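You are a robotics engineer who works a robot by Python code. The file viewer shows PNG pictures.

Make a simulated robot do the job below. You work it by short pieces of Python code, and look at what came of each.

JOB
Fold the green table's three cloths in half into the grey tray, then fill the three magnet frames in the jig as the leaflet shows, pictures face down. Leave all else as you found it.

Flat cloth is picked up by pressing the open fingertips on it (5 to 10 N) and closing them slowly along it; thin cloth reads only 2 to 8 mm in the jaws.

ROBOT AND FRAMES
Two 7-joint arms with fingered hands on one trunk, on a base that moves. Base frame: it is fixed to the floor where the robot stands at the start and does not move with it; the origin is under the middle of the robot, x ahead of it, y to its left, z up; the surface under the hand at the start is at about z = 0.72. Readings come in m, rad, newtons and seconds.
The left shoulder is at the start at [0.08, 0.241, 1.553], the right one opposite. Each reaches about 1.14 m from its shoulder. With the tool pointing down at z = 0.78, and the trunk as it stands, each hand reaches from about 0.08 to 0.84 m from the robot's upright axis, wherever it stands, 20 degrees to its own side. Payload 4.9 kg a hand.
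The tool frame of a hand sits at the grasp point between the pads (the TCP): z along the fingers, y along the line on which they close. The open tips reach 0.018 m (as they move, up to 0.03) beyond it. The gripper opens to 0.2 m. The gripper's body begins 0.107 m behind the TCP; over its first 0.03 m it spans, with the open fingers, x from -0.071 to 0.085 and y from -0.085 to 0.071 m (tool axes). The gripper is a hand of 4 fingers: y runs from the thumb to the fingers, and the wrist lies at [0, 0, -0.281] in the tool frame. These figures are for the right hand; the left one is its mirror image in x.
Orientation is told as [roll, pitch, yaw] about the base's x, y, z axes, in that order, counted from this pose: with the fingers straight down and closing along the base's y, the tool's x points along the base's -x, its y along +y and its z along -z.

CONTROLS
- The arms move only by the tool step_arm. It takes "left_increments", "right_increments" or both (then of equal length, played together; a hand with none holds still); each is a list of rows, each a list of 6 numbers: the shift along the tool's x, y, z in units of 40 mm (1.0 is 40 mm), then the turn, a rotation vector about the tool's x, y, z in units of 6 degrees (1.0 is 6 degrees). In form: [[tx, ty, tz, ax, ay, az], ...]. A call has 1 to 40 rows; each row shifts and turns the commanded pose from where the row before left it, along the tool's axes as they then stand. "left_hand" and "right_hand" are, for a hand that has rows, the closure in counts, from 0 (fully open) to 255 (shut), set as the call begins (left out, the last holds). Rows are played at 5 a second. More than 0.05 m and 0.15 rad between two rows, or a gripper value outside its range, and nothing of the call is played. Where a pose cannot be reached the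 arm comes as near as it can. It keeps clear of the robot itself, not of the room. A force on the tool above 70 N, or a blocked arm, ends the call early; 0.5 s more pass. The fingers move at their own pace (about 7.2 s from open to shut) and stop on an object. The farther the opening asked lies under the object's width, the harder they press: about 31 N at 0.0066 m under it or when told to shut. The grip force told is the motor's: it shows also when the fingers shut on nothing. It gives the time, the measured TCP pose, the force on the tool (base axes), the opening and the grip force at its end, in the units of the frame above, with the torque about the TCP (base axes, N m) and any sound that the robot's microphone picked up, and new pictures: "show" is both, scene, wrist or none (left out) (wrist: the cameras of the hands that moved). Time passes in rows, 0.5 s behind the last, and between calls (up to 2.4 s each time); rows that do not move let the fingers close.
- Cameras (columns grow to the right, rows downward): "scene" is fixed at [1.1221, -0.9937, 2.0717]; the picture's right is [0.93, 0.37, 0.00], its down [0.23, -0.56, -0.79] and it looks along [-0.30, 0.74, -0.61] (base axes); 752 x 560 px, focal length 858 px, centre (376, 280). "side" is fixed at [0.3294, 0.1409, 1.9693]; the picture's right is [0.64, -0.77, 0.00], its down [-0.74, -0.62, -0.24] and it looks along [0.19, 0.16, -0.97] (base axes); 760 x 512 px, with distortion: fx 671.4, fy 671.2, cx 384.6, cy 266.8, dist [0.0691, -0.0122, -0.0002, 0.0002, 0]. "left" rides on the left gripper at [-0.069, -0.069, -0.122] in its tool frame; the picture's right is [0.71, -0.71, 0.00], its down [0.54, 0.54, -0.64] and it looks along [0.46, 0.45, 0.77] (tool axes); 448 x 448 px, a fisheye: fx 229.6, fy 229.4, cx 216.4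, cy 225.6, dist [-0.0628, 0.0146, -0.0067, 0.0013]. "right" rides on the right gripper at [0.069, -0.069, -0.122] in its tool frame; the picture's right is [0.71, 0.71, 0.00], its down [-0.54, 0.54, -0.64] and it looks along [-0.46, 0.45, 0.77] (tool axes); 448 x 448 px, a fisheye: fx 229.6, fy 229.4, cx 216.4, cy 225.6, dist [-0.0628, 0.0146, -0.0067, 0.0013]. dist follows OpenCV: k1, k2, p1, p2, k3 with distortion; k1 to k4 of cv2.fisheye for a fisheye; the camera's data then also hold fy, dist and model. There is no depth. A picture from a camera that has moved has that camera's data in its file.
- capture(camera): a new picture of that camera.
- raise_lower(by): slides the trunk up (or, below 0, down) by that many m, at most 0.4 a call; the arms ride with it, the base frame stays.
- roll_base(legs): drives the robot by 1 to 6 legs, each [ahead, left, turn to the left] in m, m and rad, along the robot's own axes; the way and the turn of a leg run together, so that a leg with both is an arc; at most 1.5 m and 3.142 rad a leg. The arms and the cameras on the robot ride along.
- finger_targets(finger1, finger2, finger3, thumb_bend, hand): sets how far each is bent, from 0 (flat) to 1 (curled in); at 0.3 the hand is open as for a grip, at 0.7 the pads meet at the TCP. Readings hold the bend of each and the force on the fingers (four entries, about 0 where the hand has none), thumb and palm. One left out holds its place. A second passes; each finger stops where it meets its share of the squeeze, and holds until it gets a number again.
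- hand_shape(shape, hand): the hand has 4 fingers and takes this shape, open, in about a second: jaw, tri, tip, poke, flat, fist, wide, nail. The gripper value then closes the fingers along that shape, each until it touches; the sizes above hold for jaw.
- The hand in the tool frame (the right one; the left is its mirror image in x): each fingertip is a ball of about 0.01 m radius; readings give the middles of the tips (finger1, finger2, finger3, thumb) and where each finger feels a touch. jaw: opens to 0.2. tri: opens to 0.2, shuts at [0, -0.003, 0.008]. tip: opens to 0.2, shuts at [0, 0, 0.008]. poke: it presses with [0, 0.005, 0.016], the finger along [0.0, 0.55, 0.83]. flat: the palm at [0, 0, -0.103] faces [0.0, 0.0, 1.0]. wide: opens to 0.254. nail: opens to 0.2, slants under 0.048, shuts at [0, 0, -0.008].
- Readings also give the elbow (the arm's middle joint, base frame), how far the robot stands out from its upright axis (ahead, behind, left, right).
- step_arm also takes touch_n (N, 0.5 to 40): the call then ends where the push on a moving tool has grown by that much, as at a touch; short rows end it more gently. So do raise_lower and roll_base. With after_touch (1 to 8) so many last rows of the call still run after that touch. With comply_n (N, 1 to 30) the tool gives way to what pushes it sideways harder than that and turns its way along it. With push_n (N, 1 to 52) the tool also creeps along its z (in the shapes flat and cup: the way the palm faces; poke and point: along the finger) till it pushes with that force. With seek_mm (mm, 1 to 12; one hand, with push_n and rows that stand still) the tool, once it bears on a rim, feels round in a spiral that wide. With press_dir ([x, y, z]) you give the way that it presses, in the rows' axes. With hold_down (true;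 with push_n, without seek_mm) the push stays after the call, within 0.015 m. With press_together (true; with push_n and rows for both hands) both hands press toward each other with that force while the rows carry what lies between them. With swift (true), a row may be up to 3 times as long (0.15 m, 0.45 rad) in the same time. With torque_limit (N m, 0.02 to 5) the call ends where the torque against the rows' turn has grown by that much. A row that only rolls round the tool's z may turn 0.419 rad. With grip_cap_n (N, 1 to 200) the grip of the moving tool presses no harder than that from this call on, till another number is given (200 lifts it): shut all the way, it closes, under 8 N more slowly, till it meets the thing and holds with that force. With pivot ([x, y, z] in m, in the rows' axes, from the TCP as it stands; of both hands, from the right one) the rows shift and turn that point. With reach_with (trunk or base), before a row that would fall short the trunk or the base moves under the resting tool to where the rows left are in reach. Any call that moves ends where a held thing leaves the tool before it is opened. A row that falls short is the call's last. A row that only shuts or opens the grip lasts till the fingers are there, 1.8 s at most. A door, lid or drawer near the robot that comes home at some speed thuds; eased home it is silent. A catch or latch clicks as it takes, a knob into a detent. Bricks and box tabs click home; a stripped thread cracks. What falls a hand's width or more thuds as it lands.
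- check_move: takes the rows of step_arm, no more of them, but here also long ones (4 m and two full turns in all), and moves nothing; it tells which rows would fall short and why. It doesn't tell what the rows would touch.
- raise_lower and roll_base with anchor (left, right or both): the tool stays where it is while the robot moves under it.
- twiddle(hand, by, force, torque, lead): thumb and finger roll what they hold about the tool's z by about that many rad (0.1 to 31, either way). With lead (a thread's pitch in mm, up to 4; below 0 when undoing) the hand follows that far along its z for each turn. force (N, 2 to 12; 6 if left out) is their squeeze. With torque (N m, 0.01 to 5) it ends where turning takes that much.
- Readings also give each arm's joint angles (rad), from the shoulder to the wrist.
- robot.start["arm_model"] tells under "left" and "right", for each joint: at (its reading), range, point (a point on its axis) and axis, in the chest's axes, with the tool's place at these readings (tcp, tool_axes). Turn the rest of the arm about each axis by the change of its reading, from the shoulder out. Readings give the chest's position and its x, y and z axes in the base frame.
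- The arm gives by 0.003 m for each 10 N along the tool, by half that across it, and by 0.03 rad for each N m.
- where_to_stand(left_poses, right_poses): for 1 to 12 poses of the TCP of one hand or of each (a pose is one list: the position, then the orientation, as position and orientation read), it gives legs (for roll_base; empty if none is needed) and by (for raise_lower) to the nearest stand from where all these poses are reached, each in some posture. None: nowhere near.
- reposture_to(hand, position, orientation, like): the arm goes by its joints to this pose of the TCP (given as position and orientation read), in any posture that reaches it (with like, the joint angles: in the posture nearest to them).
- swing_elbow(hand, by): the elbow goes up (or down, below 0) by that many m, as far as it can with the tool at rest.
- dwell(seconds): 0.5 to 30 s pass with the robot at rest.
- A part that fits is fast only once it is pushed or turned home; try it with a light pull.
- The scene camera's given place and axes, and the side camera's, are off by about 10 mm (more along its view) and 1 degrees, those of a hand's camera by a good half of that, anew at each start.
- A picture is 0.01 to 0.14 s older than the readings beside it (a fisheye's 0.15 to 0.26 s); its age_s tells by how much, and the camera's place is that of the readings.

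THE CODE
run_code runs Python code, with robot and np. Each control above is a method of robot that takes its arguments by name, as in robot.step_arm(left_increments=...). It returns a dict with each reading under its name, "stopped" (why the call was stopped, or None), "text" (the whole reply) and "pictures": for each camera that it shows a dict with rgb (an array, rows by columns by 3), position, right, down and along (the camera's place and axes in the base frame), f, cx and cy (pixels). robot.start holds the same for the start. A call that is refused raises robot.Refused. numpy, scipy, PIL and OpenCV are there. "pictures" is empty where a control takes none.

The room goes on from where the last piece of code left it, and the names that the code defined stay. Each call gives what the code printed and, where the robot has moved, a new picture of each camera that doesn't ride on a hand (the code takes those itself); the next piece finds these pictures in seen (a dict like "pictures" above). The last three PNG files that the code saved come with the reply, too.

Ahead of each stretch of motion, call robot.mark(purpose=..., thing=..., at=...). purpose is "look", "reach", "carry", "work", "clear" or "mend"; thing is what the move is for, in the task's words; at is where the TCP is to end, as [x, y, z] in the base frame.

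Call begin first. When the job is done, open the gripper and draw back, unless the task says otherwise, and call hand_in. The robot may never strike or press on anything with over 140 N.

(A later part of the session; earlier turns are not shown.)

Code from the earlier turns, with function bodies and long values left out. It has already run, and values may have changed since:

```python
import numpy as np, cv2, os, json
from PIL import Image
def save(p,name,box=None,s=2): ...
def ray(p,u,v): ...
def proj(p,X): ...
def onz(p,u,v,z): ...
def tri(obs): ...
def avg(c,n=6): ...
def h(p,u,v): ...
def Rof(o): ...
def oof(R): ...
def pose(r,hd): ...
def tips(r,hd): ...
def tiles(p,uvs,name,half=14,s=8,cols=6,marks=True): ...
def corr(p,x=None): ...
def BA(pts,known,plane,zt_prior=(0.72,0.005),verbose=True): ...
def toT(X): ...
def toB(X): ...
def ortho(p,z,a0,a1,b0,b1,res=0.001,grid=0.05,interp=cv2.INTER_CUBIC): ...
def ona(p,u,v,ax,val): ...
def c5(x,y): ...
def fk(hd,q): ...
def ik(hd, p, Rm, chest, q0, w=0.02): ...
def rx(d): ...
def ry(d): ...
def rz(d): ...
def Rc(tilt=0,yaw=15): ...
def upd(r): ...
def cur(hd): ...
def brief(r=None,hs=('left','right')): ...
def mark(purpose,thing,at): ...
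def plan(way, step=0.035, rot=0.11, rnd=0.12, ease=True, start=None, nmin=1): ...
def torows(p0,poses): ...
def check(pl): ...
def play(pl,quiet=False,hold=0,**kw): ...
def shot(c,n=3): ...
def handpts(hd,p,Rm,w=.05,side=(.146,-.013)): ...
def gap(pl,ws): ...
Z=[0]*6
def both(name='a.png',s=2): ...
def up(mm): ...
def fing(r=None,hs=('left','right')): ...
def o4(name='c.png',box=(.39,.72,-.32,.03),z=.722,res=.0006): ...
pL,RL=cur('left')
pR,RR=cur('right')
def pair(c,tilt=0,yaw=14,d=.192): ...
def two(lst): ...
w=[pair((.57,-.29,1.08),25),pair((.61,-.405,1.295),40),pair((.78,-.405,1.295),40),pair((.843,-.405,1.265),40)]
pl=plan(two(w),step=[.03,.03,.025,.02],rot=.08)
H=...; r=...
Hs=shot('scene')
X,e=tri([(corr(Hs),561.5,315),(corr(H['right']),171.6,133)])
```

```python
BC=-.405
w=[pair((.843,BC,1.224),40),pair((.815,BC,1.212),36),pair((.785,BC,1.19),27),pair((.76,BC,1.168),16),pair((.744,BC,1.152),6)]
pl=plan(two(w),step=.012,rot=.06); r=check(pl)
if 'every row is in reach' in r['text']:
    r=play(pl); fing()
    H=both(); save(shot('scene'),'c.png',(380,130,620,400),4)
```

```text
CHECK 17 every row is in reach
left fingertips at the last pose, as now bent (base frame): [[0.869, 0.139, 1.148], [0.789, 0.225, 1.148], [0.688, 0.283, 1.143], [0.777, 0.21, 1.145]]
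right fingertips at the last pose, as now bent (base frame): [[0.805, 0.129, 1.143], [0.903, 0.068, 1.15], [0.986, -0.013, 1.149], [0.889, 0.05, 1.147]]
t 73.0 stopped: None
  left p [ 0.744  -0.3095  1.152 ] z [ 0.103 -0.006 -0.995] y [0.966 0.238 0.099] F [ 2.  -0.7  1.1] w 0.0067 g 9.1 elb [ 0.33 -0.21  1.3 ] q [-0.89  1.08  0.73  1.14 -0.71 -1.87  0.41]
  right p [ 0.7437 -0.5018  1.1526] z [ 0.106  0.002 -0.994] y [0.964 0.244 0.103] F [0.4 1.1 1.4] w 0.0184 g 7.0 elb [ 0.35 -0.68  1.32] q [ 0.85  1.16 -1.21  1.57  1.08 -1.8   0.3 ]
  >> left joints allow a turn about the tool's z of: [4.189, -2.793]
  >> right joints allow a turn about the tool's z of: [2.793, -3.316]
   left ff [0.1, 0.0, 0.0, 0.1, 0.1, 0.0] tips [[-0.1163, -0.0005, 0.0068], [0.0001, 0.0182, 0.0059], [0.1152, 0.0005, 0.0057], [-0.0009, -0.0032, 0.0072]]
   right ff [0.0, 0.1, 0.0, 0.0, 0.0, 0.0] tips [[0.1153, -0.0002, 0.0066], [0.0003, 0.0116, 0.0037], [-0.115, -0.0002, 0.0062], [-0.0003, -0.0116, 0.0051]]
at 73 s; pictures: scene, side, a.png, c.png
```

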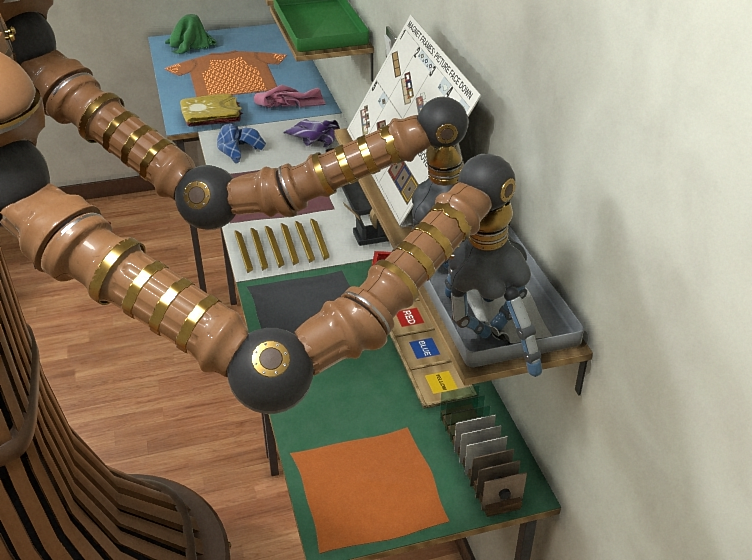

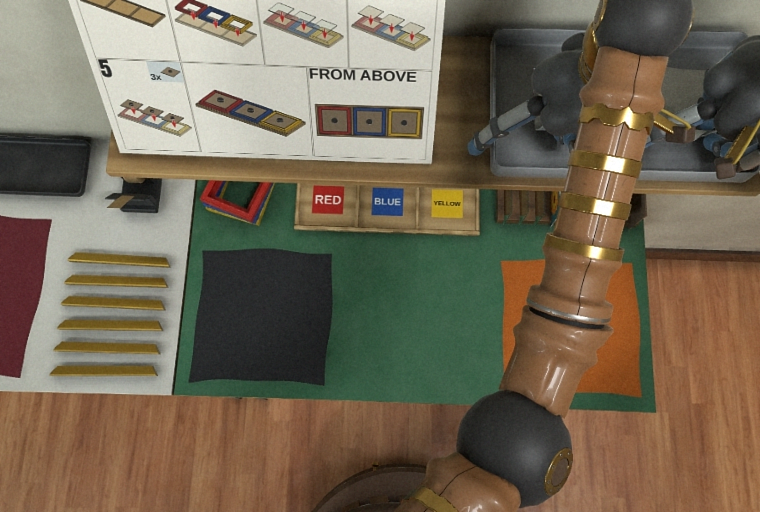

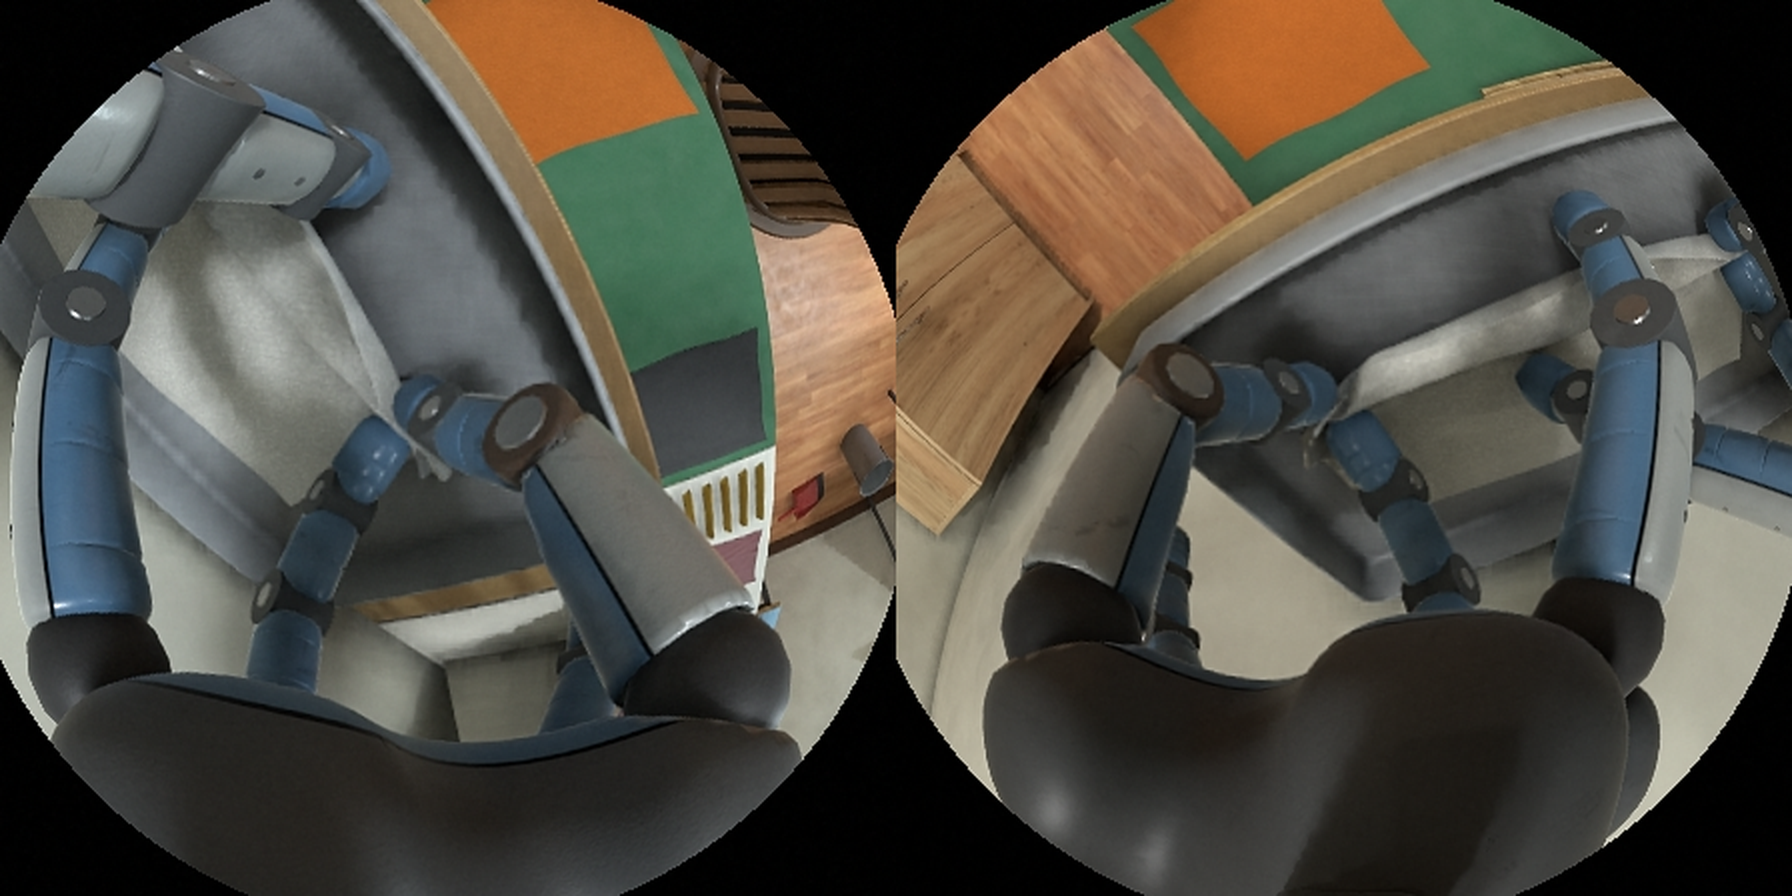

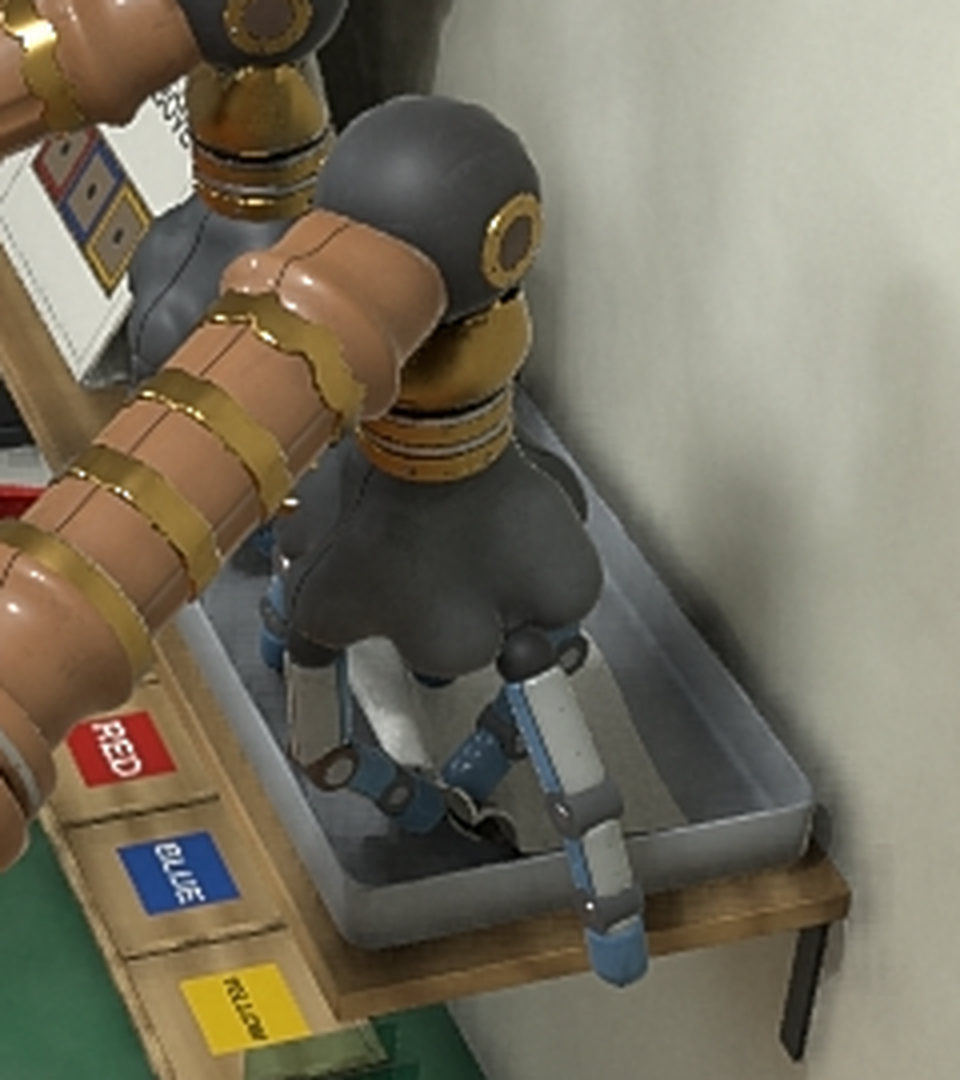

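```python
mark('clear','white cloth',[.6,BC,1.21])
r=upd(robot.step_arm(left_increments=[Z],right_increments=[Z],left_hand=208,right_hand=208)); brief()
w=[pair((.742,BC,1.185),8),pair((.70,BC,1.215),12),pair((.58,BC-.01,1.21),15)]
pl=plan(two(w),step=[.012,.025,.035],rot=.06); r=check(pl)
r=play(pl); fing()
H=both(); H['scene']=shot('scene'); H['side']=shot('side')
ims=[ortho(H[c],1.126,.66,.91,-.58,-.2,.0005) for c in ('left','right','side','scene')]
Image.fromarray(np.vstack([np.hstack(ims[:2]),np.hstack(ims[2:])])).save('c.png')
```

```text
t 74.1 stopped: None
  left p [ 0.7442 -0.3093  1.1518] z [ 0.103 -0.006 -0.995] y [0.966 0.238 0.099] F [ 1.9 -0.8  1. ] w 0.0346 g 0.0 elb [ 0.33 -0.21  1.3 ] q [-0.89  1.08  0.73  1.14 -0.71 -1.87  0.41]
  right p [ 0.7437 -0.5014  1.1522] z [ 0.107  0.002 -0.994] y [0.964 0.244 0.105] F [-0.4  0.9  1.4] w 0.0371 g 0.0 elb [ 0.35 -0.68  1.32] q [ 0.85  1.16 -1.21  1.57  1.07 -1.8   0.3 ]
  >> left joints allow a turn about the tool's z of: [4.189, -2.793]
  >> right joints allow a turn about the tool's z of: [2.793, -3.316]
CHECK 10 every row is in reach
left fingertips at the last pose, as now bent (base frame): [[0.765, 0.009, 1.231], [0.672, 0.125, 1.209], [0.537, 0.191, 1.213], [0.639, 0.082, 1.193]]
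right fingertips at the last pose, as now bent (base frame): [[0.655, 0.04, 1.214], [0.79, -0.027, 1.21], [0.882, -0.143, 1.233], [0.756, -0.07, 1.196]]
t 77.3 stopped: None
  left p [ 0.5783 -0.3199  1.2099] z [ 0.265  0.006 -0.964] y [0.935 0.243 0.259] F [ 1.4 -1.  -0.4] w 0.0346 g 0.1 elb [ 0.12 -0.31  1.31] q [-1.48  1.13  1.14  1.78 -1.15 -1.78  0.16]
  right p [ 0.5788 -0.512   1.2117] z [ 0.256 -0.004 -0.967] y [0.939 0.24  0.248] F [0.1 1.7 0. ] w 0.0371 g 0.1 elb [ 0.22 -0.79  1.37] q [ 1.25  1.3  -1.4   2.19  1.24 -1.7   0.61]
  >> left joints allow a turn about the tool's z of: [3.316, -1.571]
  >> right joints allow a turn about the tool's z of: [2.443, -3.665]
   left ff [0.0, 0.0, 0.1, 0.0, 0.0, 0.0] tips [[-0.1465, 0.0001, -0.0124], [-0.0005, 0.0276, 0.0079], [0.1453, 0.0003, -0.0137], [0.0002, -0.0282, 0.0085]]
   right ff [0.0, 0.0, 0.1, 0.0, 0.0, 0.1] tips [[0.1464, 0.0, -0.0127], [0.0004, 0.0286, 0.0079], [-0.1465, 0.0003, -0.0127], [-0.0006, -0.028, 0.0075]]
at 77 s; pictures: scene, side, a.png, c.png
```

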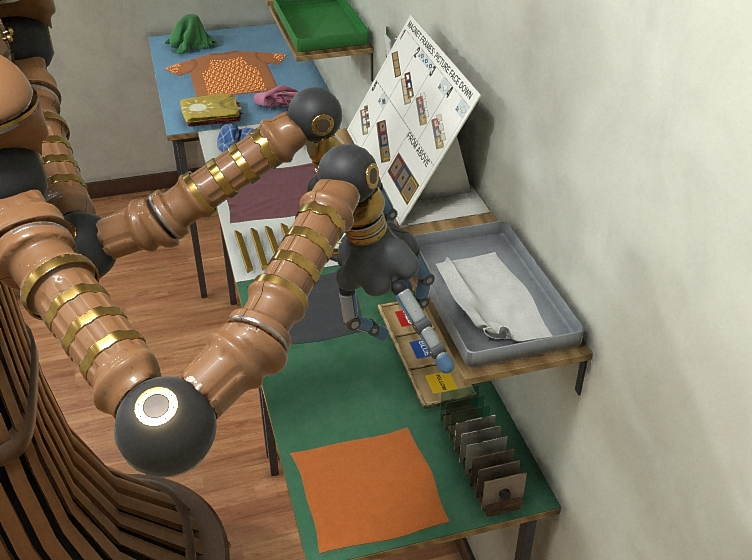

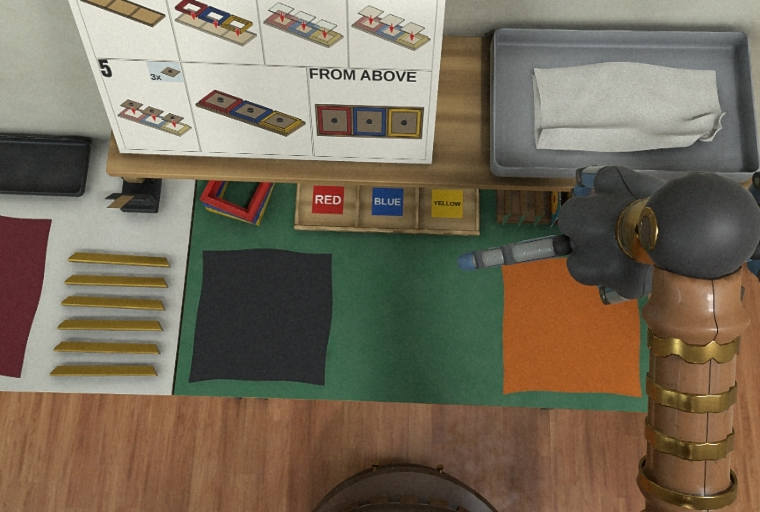

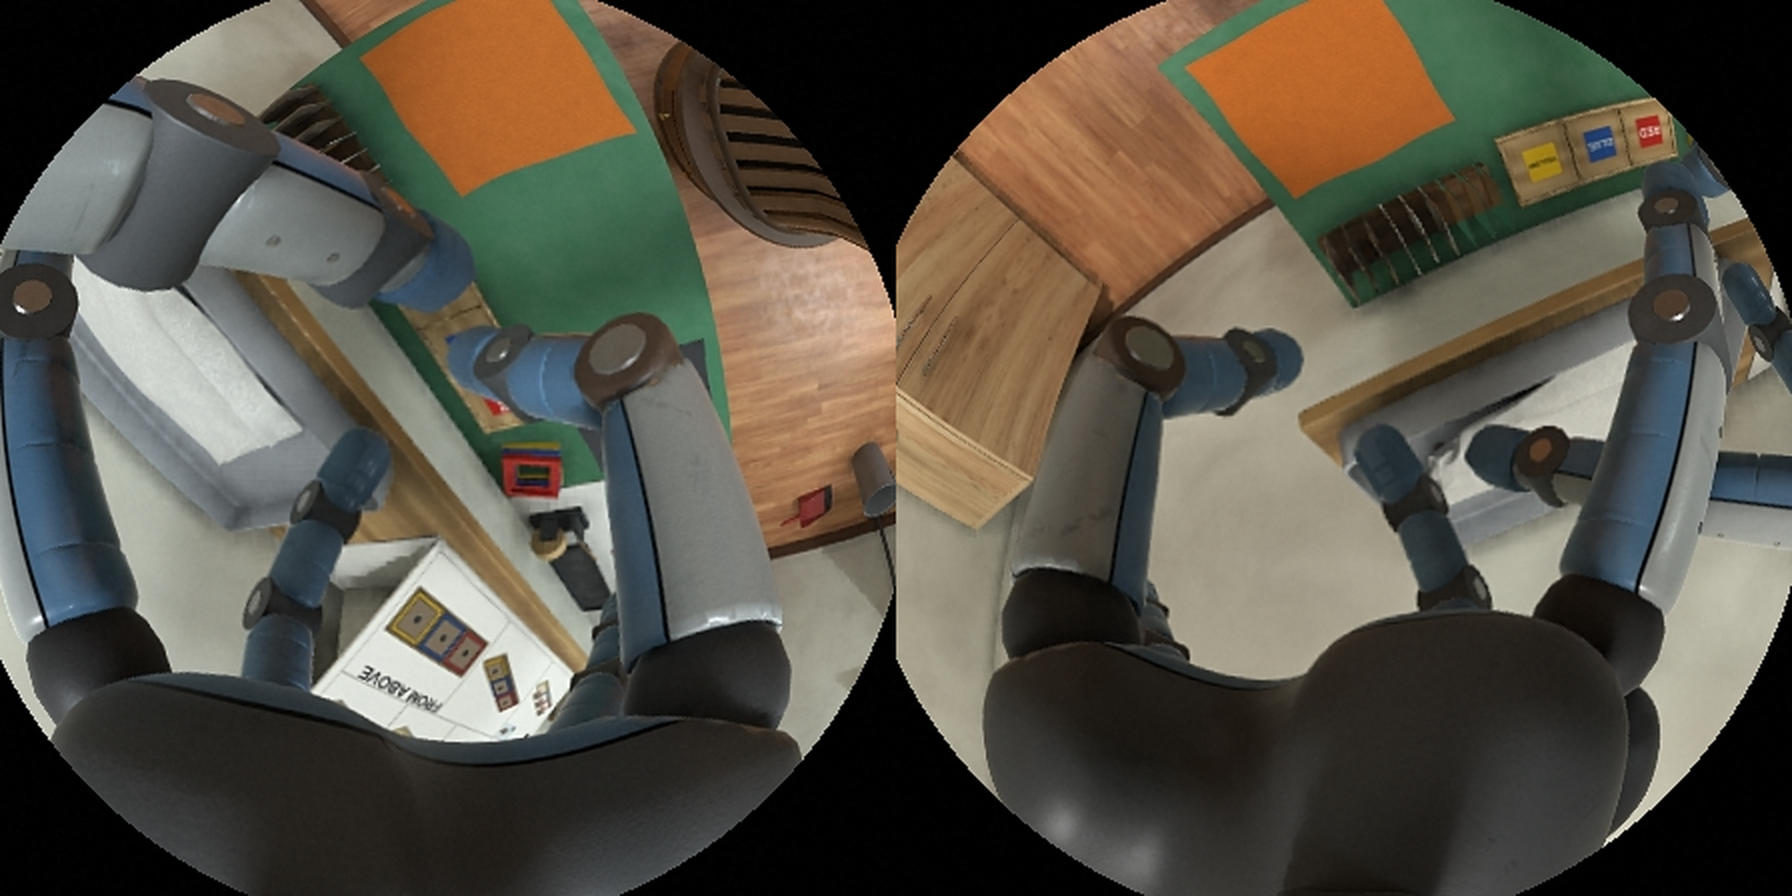

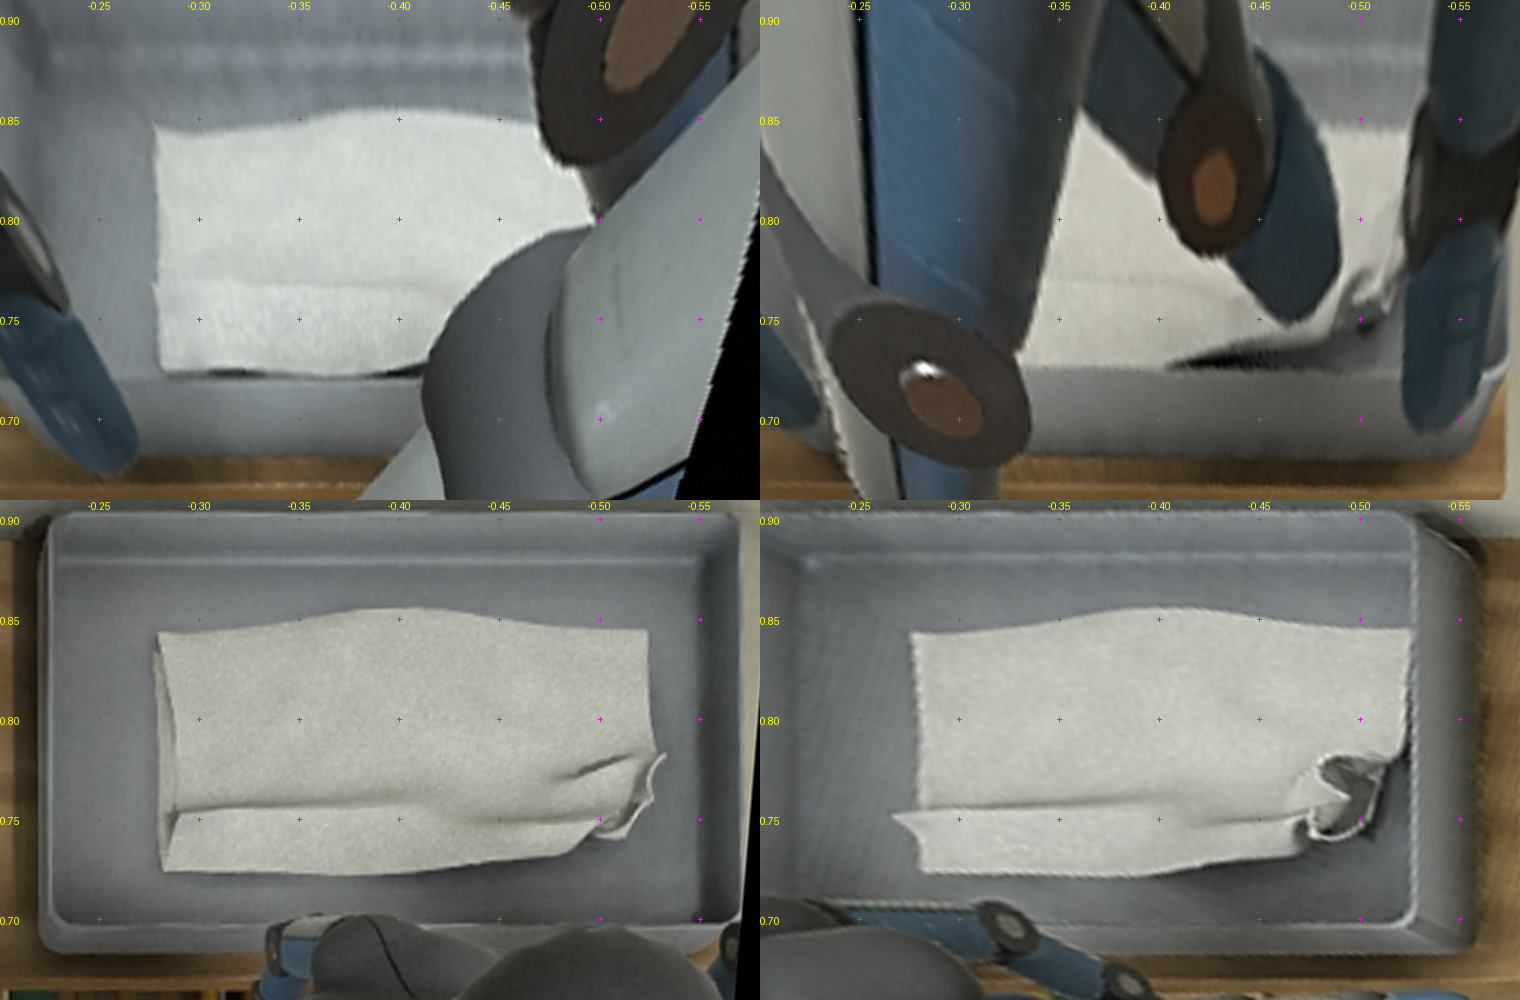

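```python
Hs=shot('scene',8); Hd=shot('side',8)
a=np.array(Image.fromarray(Hs['rgb']).crop((465,300,555,360)).resize((900,600),Image.BICUBIC))
b=np.array(Image.fromarray(Hd['rgb']).crop((660,95,750,155)).resize((900,600),Image.BICUBIC))
Image.fromarray(np.hstack([a,b])).save('a.png')
```

```text
at 77 s; pictures: a.png
```

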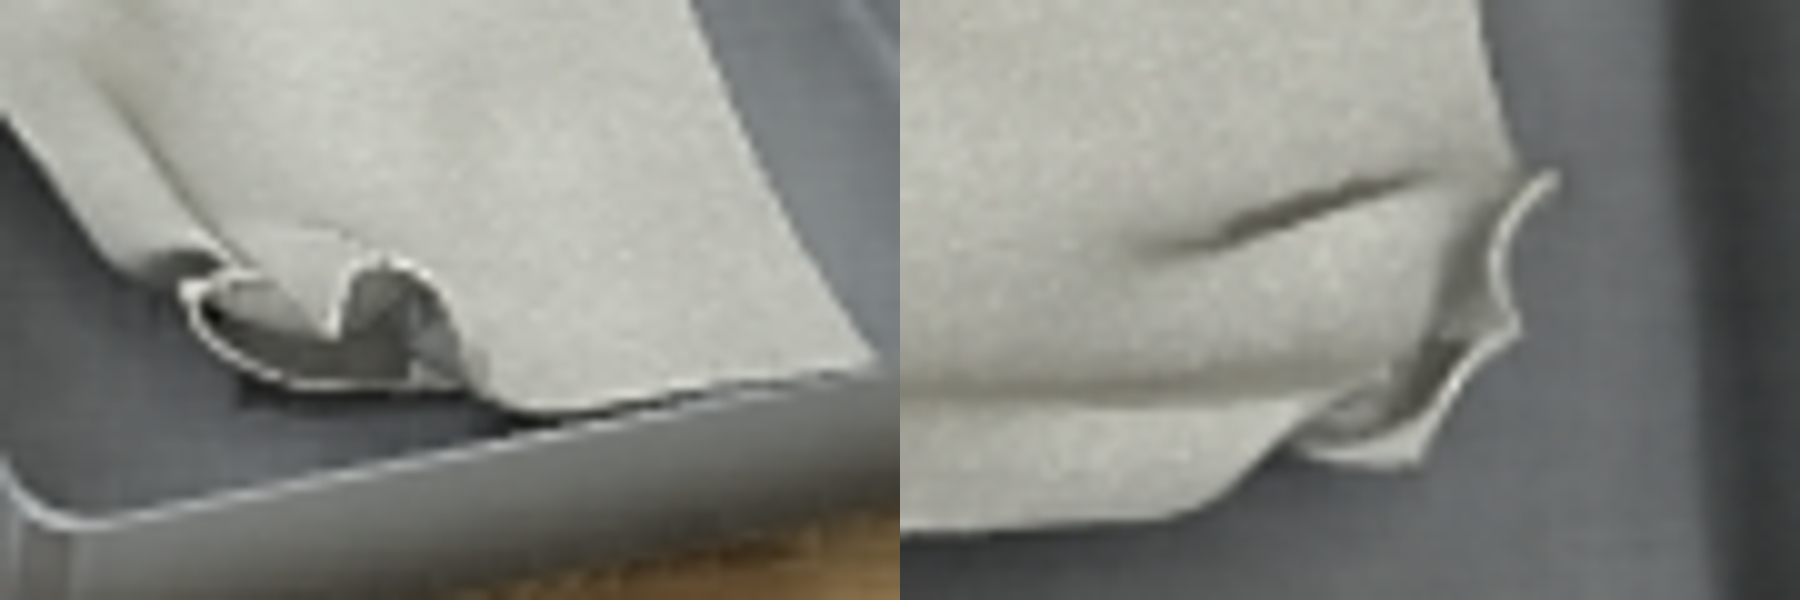

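```python
mark('reach','orange cloth',[.549,-.43,.74])
Rg=Rc(0,14)
w=[pair((.545,-.425,1.05),10),(((.5476,-.333,.80),Rg),((.551,-.527,.80),Rg)),(((.5476,-.333,.752),Rg),((.551,-.527,.752),Rg))]
pl=plan(two(w),step=[.035,.035,.015]); print(gap(pl,[.07]).min()); r=check(pl)
if 'every row is in reach' in r['text']:
    r=play(pl,left_hand=166,right_hand=166); fing()
    H=o4(box=(.39,.72,-.6,-.25))
```

```text
0.018
CHECK 17 every row is in reach
left fingertips at the last pose, as now bent (base frame): [[0.752, -0.02, 0.765], [0.655, 0.093, 0.743], [0.523, 0.161, 0.765], [0.62, 0.049, 0.743]]
right fingertips at the last pose, as now bent (base frame): [[0.644, 0.011, 0.764], [0.776, -0.057, 0.743], [0.873, -0.169, 0.764], [0.741, -0.101, 0.743]]
t 81.8 stopped: None
  left p [ 0.5475 -0.3343  0.7513] z [-0.002 -0.    -1.   ] y [ 0.97   0.242 -0.002] F [ 2.  -0.8 -0.1] w 0.0679 g 0.1 elb [ 0.17 -0.21  1.18] q [-1.31  0.81  1.44  1.03 -0.84 -1.28  0.47]
  right p [ 0.552  -0.5264  0.7509] z [ 0.003  0.005 -1.   ] y [0.97  0.243 0.004] F [0.2 1.1 2.9] w 0.0704 g 0.1 elb [ 0.2  -0.69  1.19] q [ 1.21  0.89 -1.93  1.5   0.87 -1.24  0.29]
  >> left joints allow a turn about the tool's z of: [3.84, -2.618]
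  >> right joints allow a turn about the tool's z of: [3.316, -3.665]
   left ff [0.0, 0.1, 0.0, 0.0, 0.0, 0.1] tips [[-0.1465, 0.0001, -0.0124], [0.0003, 0.045, 0.0084], [0.1453, 0.0003, -0.0137], [0.0005, -0.0442, 0.0082]]
   right ff [0.0, 0.1, 0.0, 0.0, 0.0, 0.0] tips [[0.1464, 0.0, -0.0127], [-0.0003, 0.0439, 0.0085], [-0.1465, 0.0003, -0.0127], [0.0, -0.0456, 0.0074]]
at 82 s; pictures: scene, side, c.png
```

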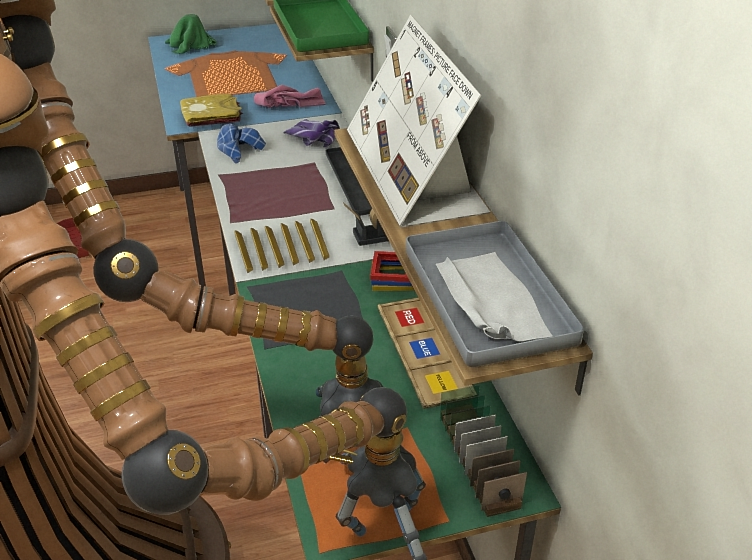

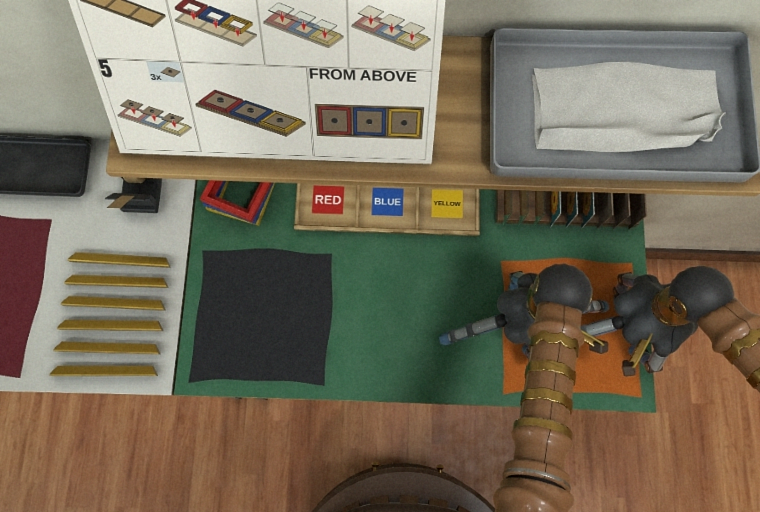

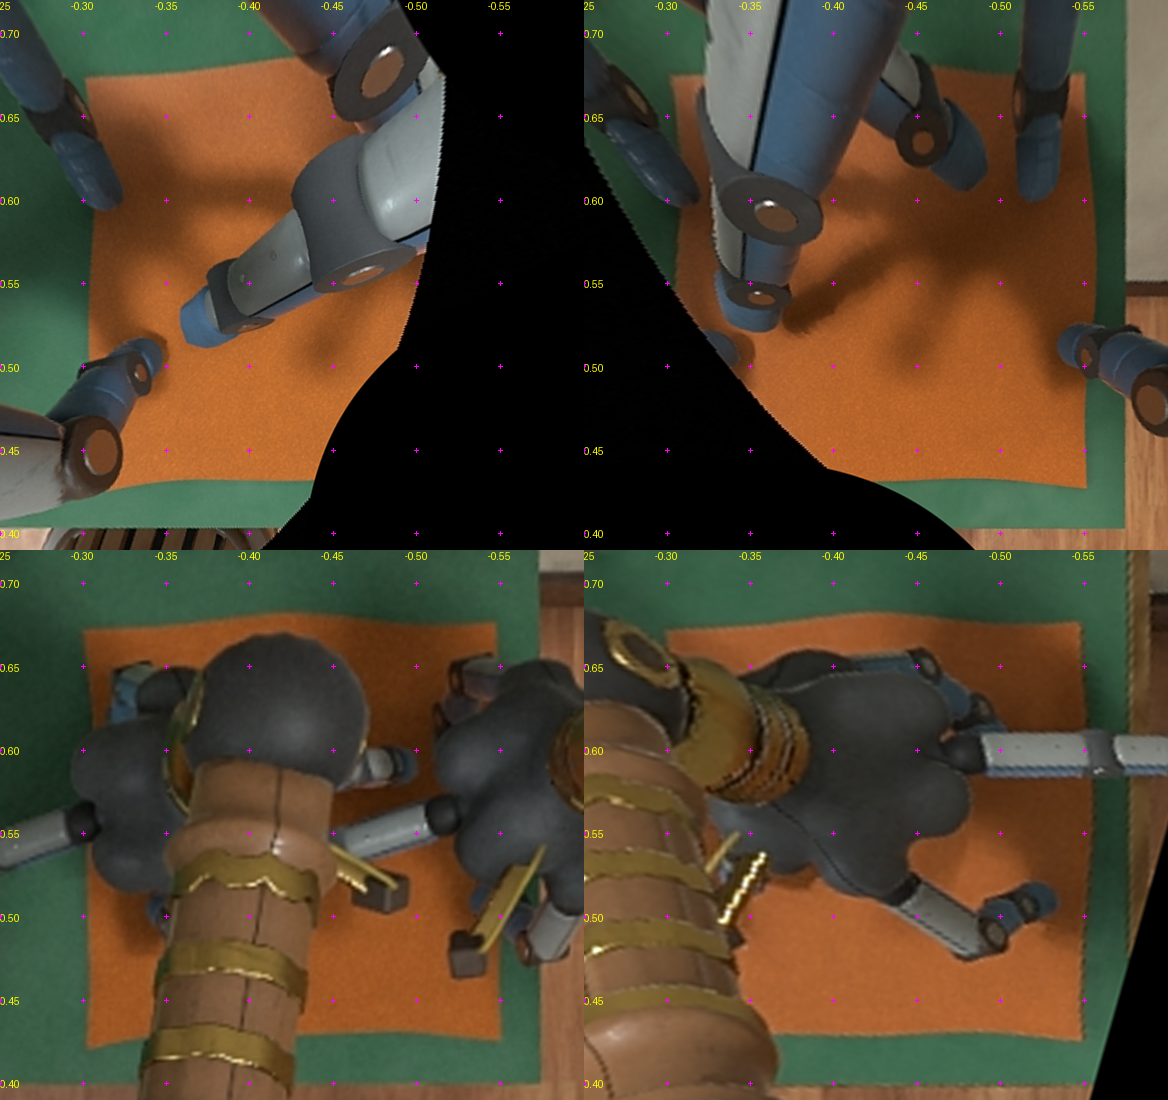

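```python
def gather(A,B,Rg):
    play(plan({'left':[((A[0],A[1],.742),Rg)],'right':[((B[0],B[1],.742),Rg)]},step=.006),quiet=True)
    r=upd(robot.step_arm(left_increments=[Z]*5,right_increments=[Z]*5,push_n=5)); brief()
    r=upd(robot.step_arm(left_increments=[Z]*6,right_increments=[Z]*6,push_n=5,left_hand=226,right_hand=226,grip_cap_n=6)); brief(); fing()
gather((.5485,-.334),(.5515,-.527),Rg)
H=both('b.png'); H=o4(box=(.39,.72,-.6,-.25))
```

```text
t 84.1 stopped: None
  left p [ 0.5488 -0.3342  0.7402] z [ 0.004  0.001 -1.   ] y [0.971 0.24  0.004] F [ 2.8 -1.5  3. ] w 0.0713 g 0.0 elb [ 0.18 -0.21  1.18] q [-1.29  0.8   1.44  0.99 -0.84 -1.25  0.49]
  right p [ 0.5517 -0.5273  0.7399] z [-0.002 -0.003 -1.   ] y [ 0.97   0.243 -0.003] F [-0.7 -0.4  3. ] w 0.0709 g 0.2 elb [ 0.2  -0.69  1.19] q [ 1.2   0.88 -1.93  1.47  0.86 -1.23  0.28]
  >> left joints allow a turn about the tool's z of: [3.84, -2.618]
  >> right joints allow a turn about the tool's z of: [3.316, -3.491]
t 85.7 stopped: stopped in row 3 (right hand): the held thing left the tool; the commanded pose is now the measured one
  left p [ 0.5481 -0.334   0.7382] z [-0.002 -0.    -1.   ] y [ 0.97   0.242 -0.002] F [ 1.6 -1.1  0.3] w 0.0452 g 6.6 elb [ 0.18 -0.21  1.18] q [-1.28  0.8   1.44  0.98 -0.84 -1.25  0.49]
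  right p [ 0.5504 -0.5275  0.7406] z [-0.004 -0.004 -1.   ] y [ 0.97   0.243 -0.005] F [-5.6  0.1 10. ] w 0.0322 g 0.5 elb [ 0.2  -0.69  1.19] q [ 1.2   0.88 -1.93  1.48  0.86 -1.24  0.28]
  >> left joints allow a turn about the tool's z of: [3.84, -2.618]
  >> right joints allow a turn about the tool's z of: [3.316, -3.491]
  >> stopped in row 3 (right hand): the held thing left the tool; the commanded pose is now the measured one
   left ff [0.1, 0.0, 0.1, 0.0, 0.0, 0.0] tips [[-0.1291, -0.0006, -0.0006], [-0.0003, 0.0266, 0.0042], [0.1301, 0.0002, -0.0014], [0.0, -0.025, 0.0061]]
   right ff [0.1, 0.1, 0.1, 0.0, 0.1, 0.0] tips [[0.1454, 0.0004, -0.013], [0.0, 0.0268, 0.0074], [-0.1465, -0.0005, -0.0138], [-0.0006, -0.0263, 0.0088]]
at 87 s; pictures: scene, side, b.png, c.png
```

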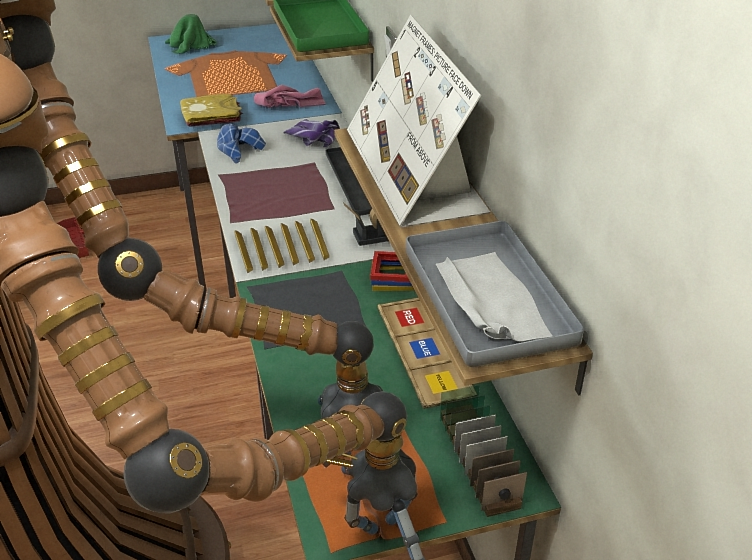

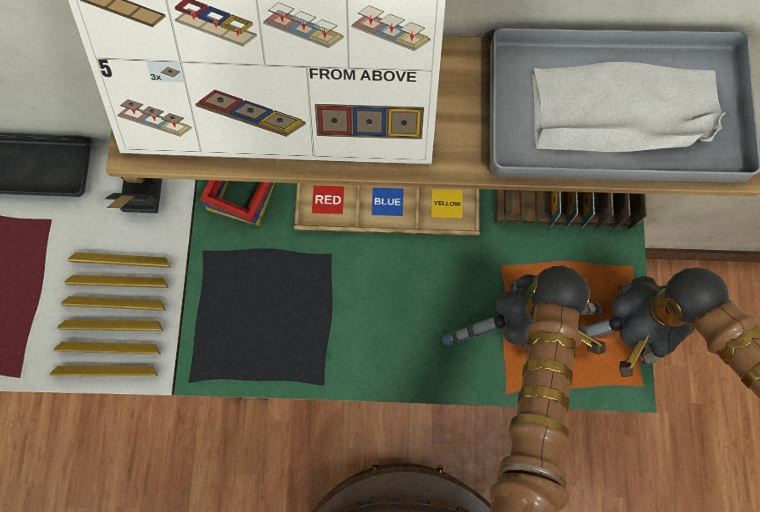

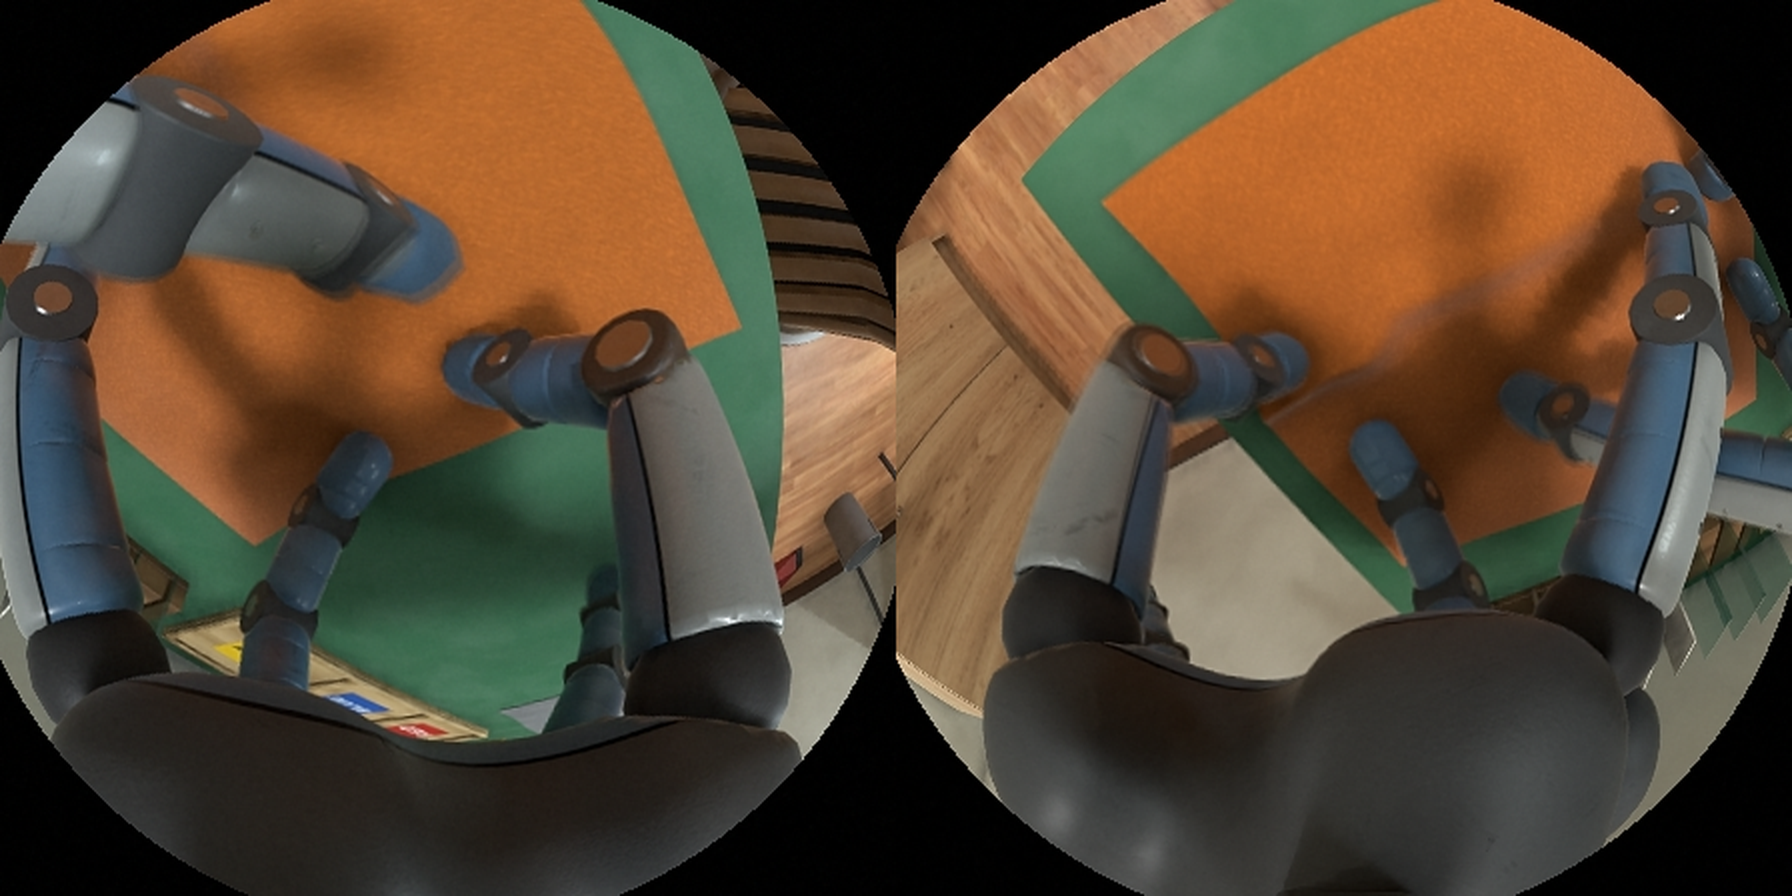

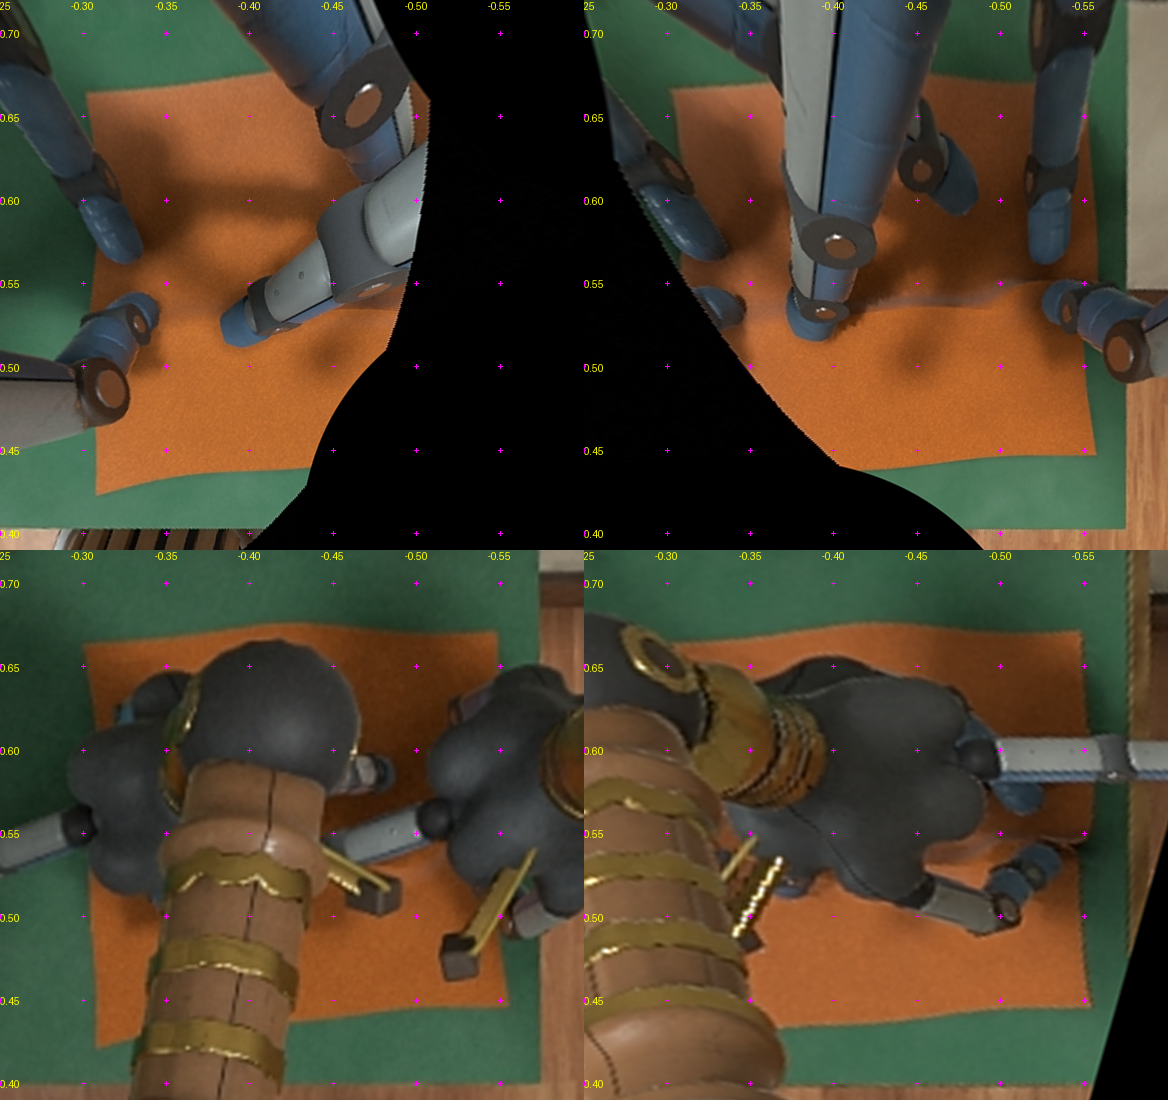

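```python
mark('mend','orange cloth',[.551,-.43,.74])
pL,RL=cur('left'); pR,RR=cur('right'); Rg=Rc(0,18); U=np.array([0,0,.016])
A=np.array([.545,-.335,.742]); B=np.array([.558,-.527,.742])
pl=plan({'left':[(pL+U,RL),(A+U,Rg),(A+[0,0,.008],Rg)],'right':[(pR+U,RR),(B+U,Rg),(B+[0,0,.008],Rg)]},step=[.012,.002,.004],rot=.012,rnd=.05,ease=False)
print(len(pl['left'][0]),gap(pl,[.09]))
r=play(pl,hold=1,left_hand=140,right_hand=163,grip_cap_n=9); fing()
def gather(A,B,Rg,push=8,to=226):
    play(plan({'left':[((A[0],A[1],.7415),Rg)],'right':[((B[0],B[1],.7415),Rg)]},step=.006),quiet=True)
    r=upd(robot.step_arm(left_increments=[Z]*6,right_increments=[Z]*6,push_n=push)); brief()
    r=upd(robot.step_arm(left_increments=[Z]*6,right_increments=[Z]*6,push_n=push,left_hand=to,right_hand=to,grip_cap_n=6)); brief(); fing()
gather(A,B,Rg)
H=both('b.png'); H=o4(box=(.39,.72,-.6,-.25))
```

```text
10 [0.019 0.02  0.02  0.02  0.02  0.021 0.021 0.021 0.021 0.021]
t 89.1 stopped: None
  left p [ 0.5457 -0.3353  0.7502] z [ 0.001  0.003 -1.   ] y [0.952 0.305 0.002] F [ 1.  -0.7  1.2] w 0.0896 g 0.2 elb [ 0.17 -0.21  1.18] q [-1.32  0.8   1.44  1.03 -0.84 -1.28  0.55]
  right p [ 0.5591 -0.526   0.7478] z [ 0.  0. -1.] y [0.952 0.307 0.   ] F [-1.6 -0.9  2.1] w 0.0722 g 0.0 elb [ 0.21 -0.69  1.19] q [ 1.18  0.89 -1.92  1.48  0.88 -1.24  0.22]
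  >> left joints allow a turn about the tool's z of: [3.84, -2.618]
  >> right joints allow a turn about the tool's z of: [3.316, -3.491]
   left ff [0.0, 0.0, 0.0, 0.0, 0.0, 0.1] tips [[-0.1462, -0.0006, -0.0134], [-0.0005, 0.0553, 0.0084], [0.1456, 0.0006, -0.013], [0.0001, -0.0555, 0.009]]
   right ff [0.1, 0.0, 0.0, 0.0, 0.1, 0.1] tips [[0.1422, -0.0008, -0.0099], [-0.0001, 0.046, 0.0071], [-0.1459, -0.0001, -0.0127], [0.0003, -0.0457, 0.0063]]
t 91.4 stopped: None
  left p [ 0.5446 -0.3351  0.74  ] z [ 0.001  0.003 -1.   ] y [0.95  0.312 0.002] F [ 1.1 -0.7  6.4] w 0.0909 g 0.1 elb [ 0.18 -0.21  1.18] q [-1.3   0.8   1.44  0.99 -0.84 -1.26  0.57]
  right p [ 0.5584 -0.5275  0.7395] z [ 0.002  0.001 -1.   ] y [0.952 0.307 0.002] F [-1.9  1.1  9.9] w 0.0727 g 0.1 elb [ 0.21 -0.69  1.19] q [ 1.18  0.88 -1.92  1.45  0.87 -1.22  0.21]
  >> left joints allow a turn about the tool's z of: [3.84, -2.618]
  >> right joints allow a turn about the tool's z of: [3.316, -3.491]
t 94.5 stopped: stopped in row 5 (right hand): the held thing left the tool; the commanded pose is now the measured one
  left p [ 0.5434 -0.3359  0.7382] z [-0.016 -0.005 -1.   ] y [ 0.951  0.31  -0.017] F [ 0.8 -1.3  0.8] w 0.0535 g 5.9 elb [ 0.18 -0.21  1.18] q [-1.29  0.8   1.44  0.98 -0.83 -1.27  0.56]
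  right p [ 0.5573 -0.5277  0.7371] z [-0.009 -0.001 -1.   ] y [ 0.952  0.307 -0.009] F [-2.   1.5  3.3] w 0.0364 g 6.2 elb [ 0.21 -0.68  1.19] q [ 1.18  0.88 -1.92  1.45  0.88 -1.23  0.21]
  >> left joints allow a turn about the tool's z of: [3.84, -2.618]
  >> right joints allow a turn about the tool's z of: [3.316, -3.491]
  >> stopped in row 5 (right hand): the held thing left the tool; the commanded pose is now the measured one
   left ff [0.0, 0.0, 0.1, 0.0, 0.0, 0.1] tips [[-0.1153, -0.0001, 0.0059], [0.0002, 0.03, 0.0048], [0.1163, 0.0002, 0.0066], [0.0005, -0.0322, 0.0059]]
   right ff [0.1, 0.0, 0.0, 0.0, 1.4, 0.0] tips [[0.1161, 0.0004, 0.0057], [0.0003, 0.0241, 0.0052], [-0.1159, -0.0007, 0.0062], [-0.0001, -0.0198, 0.0056]]
at 95 s; pictures: scene, side, b.png, c.png
```

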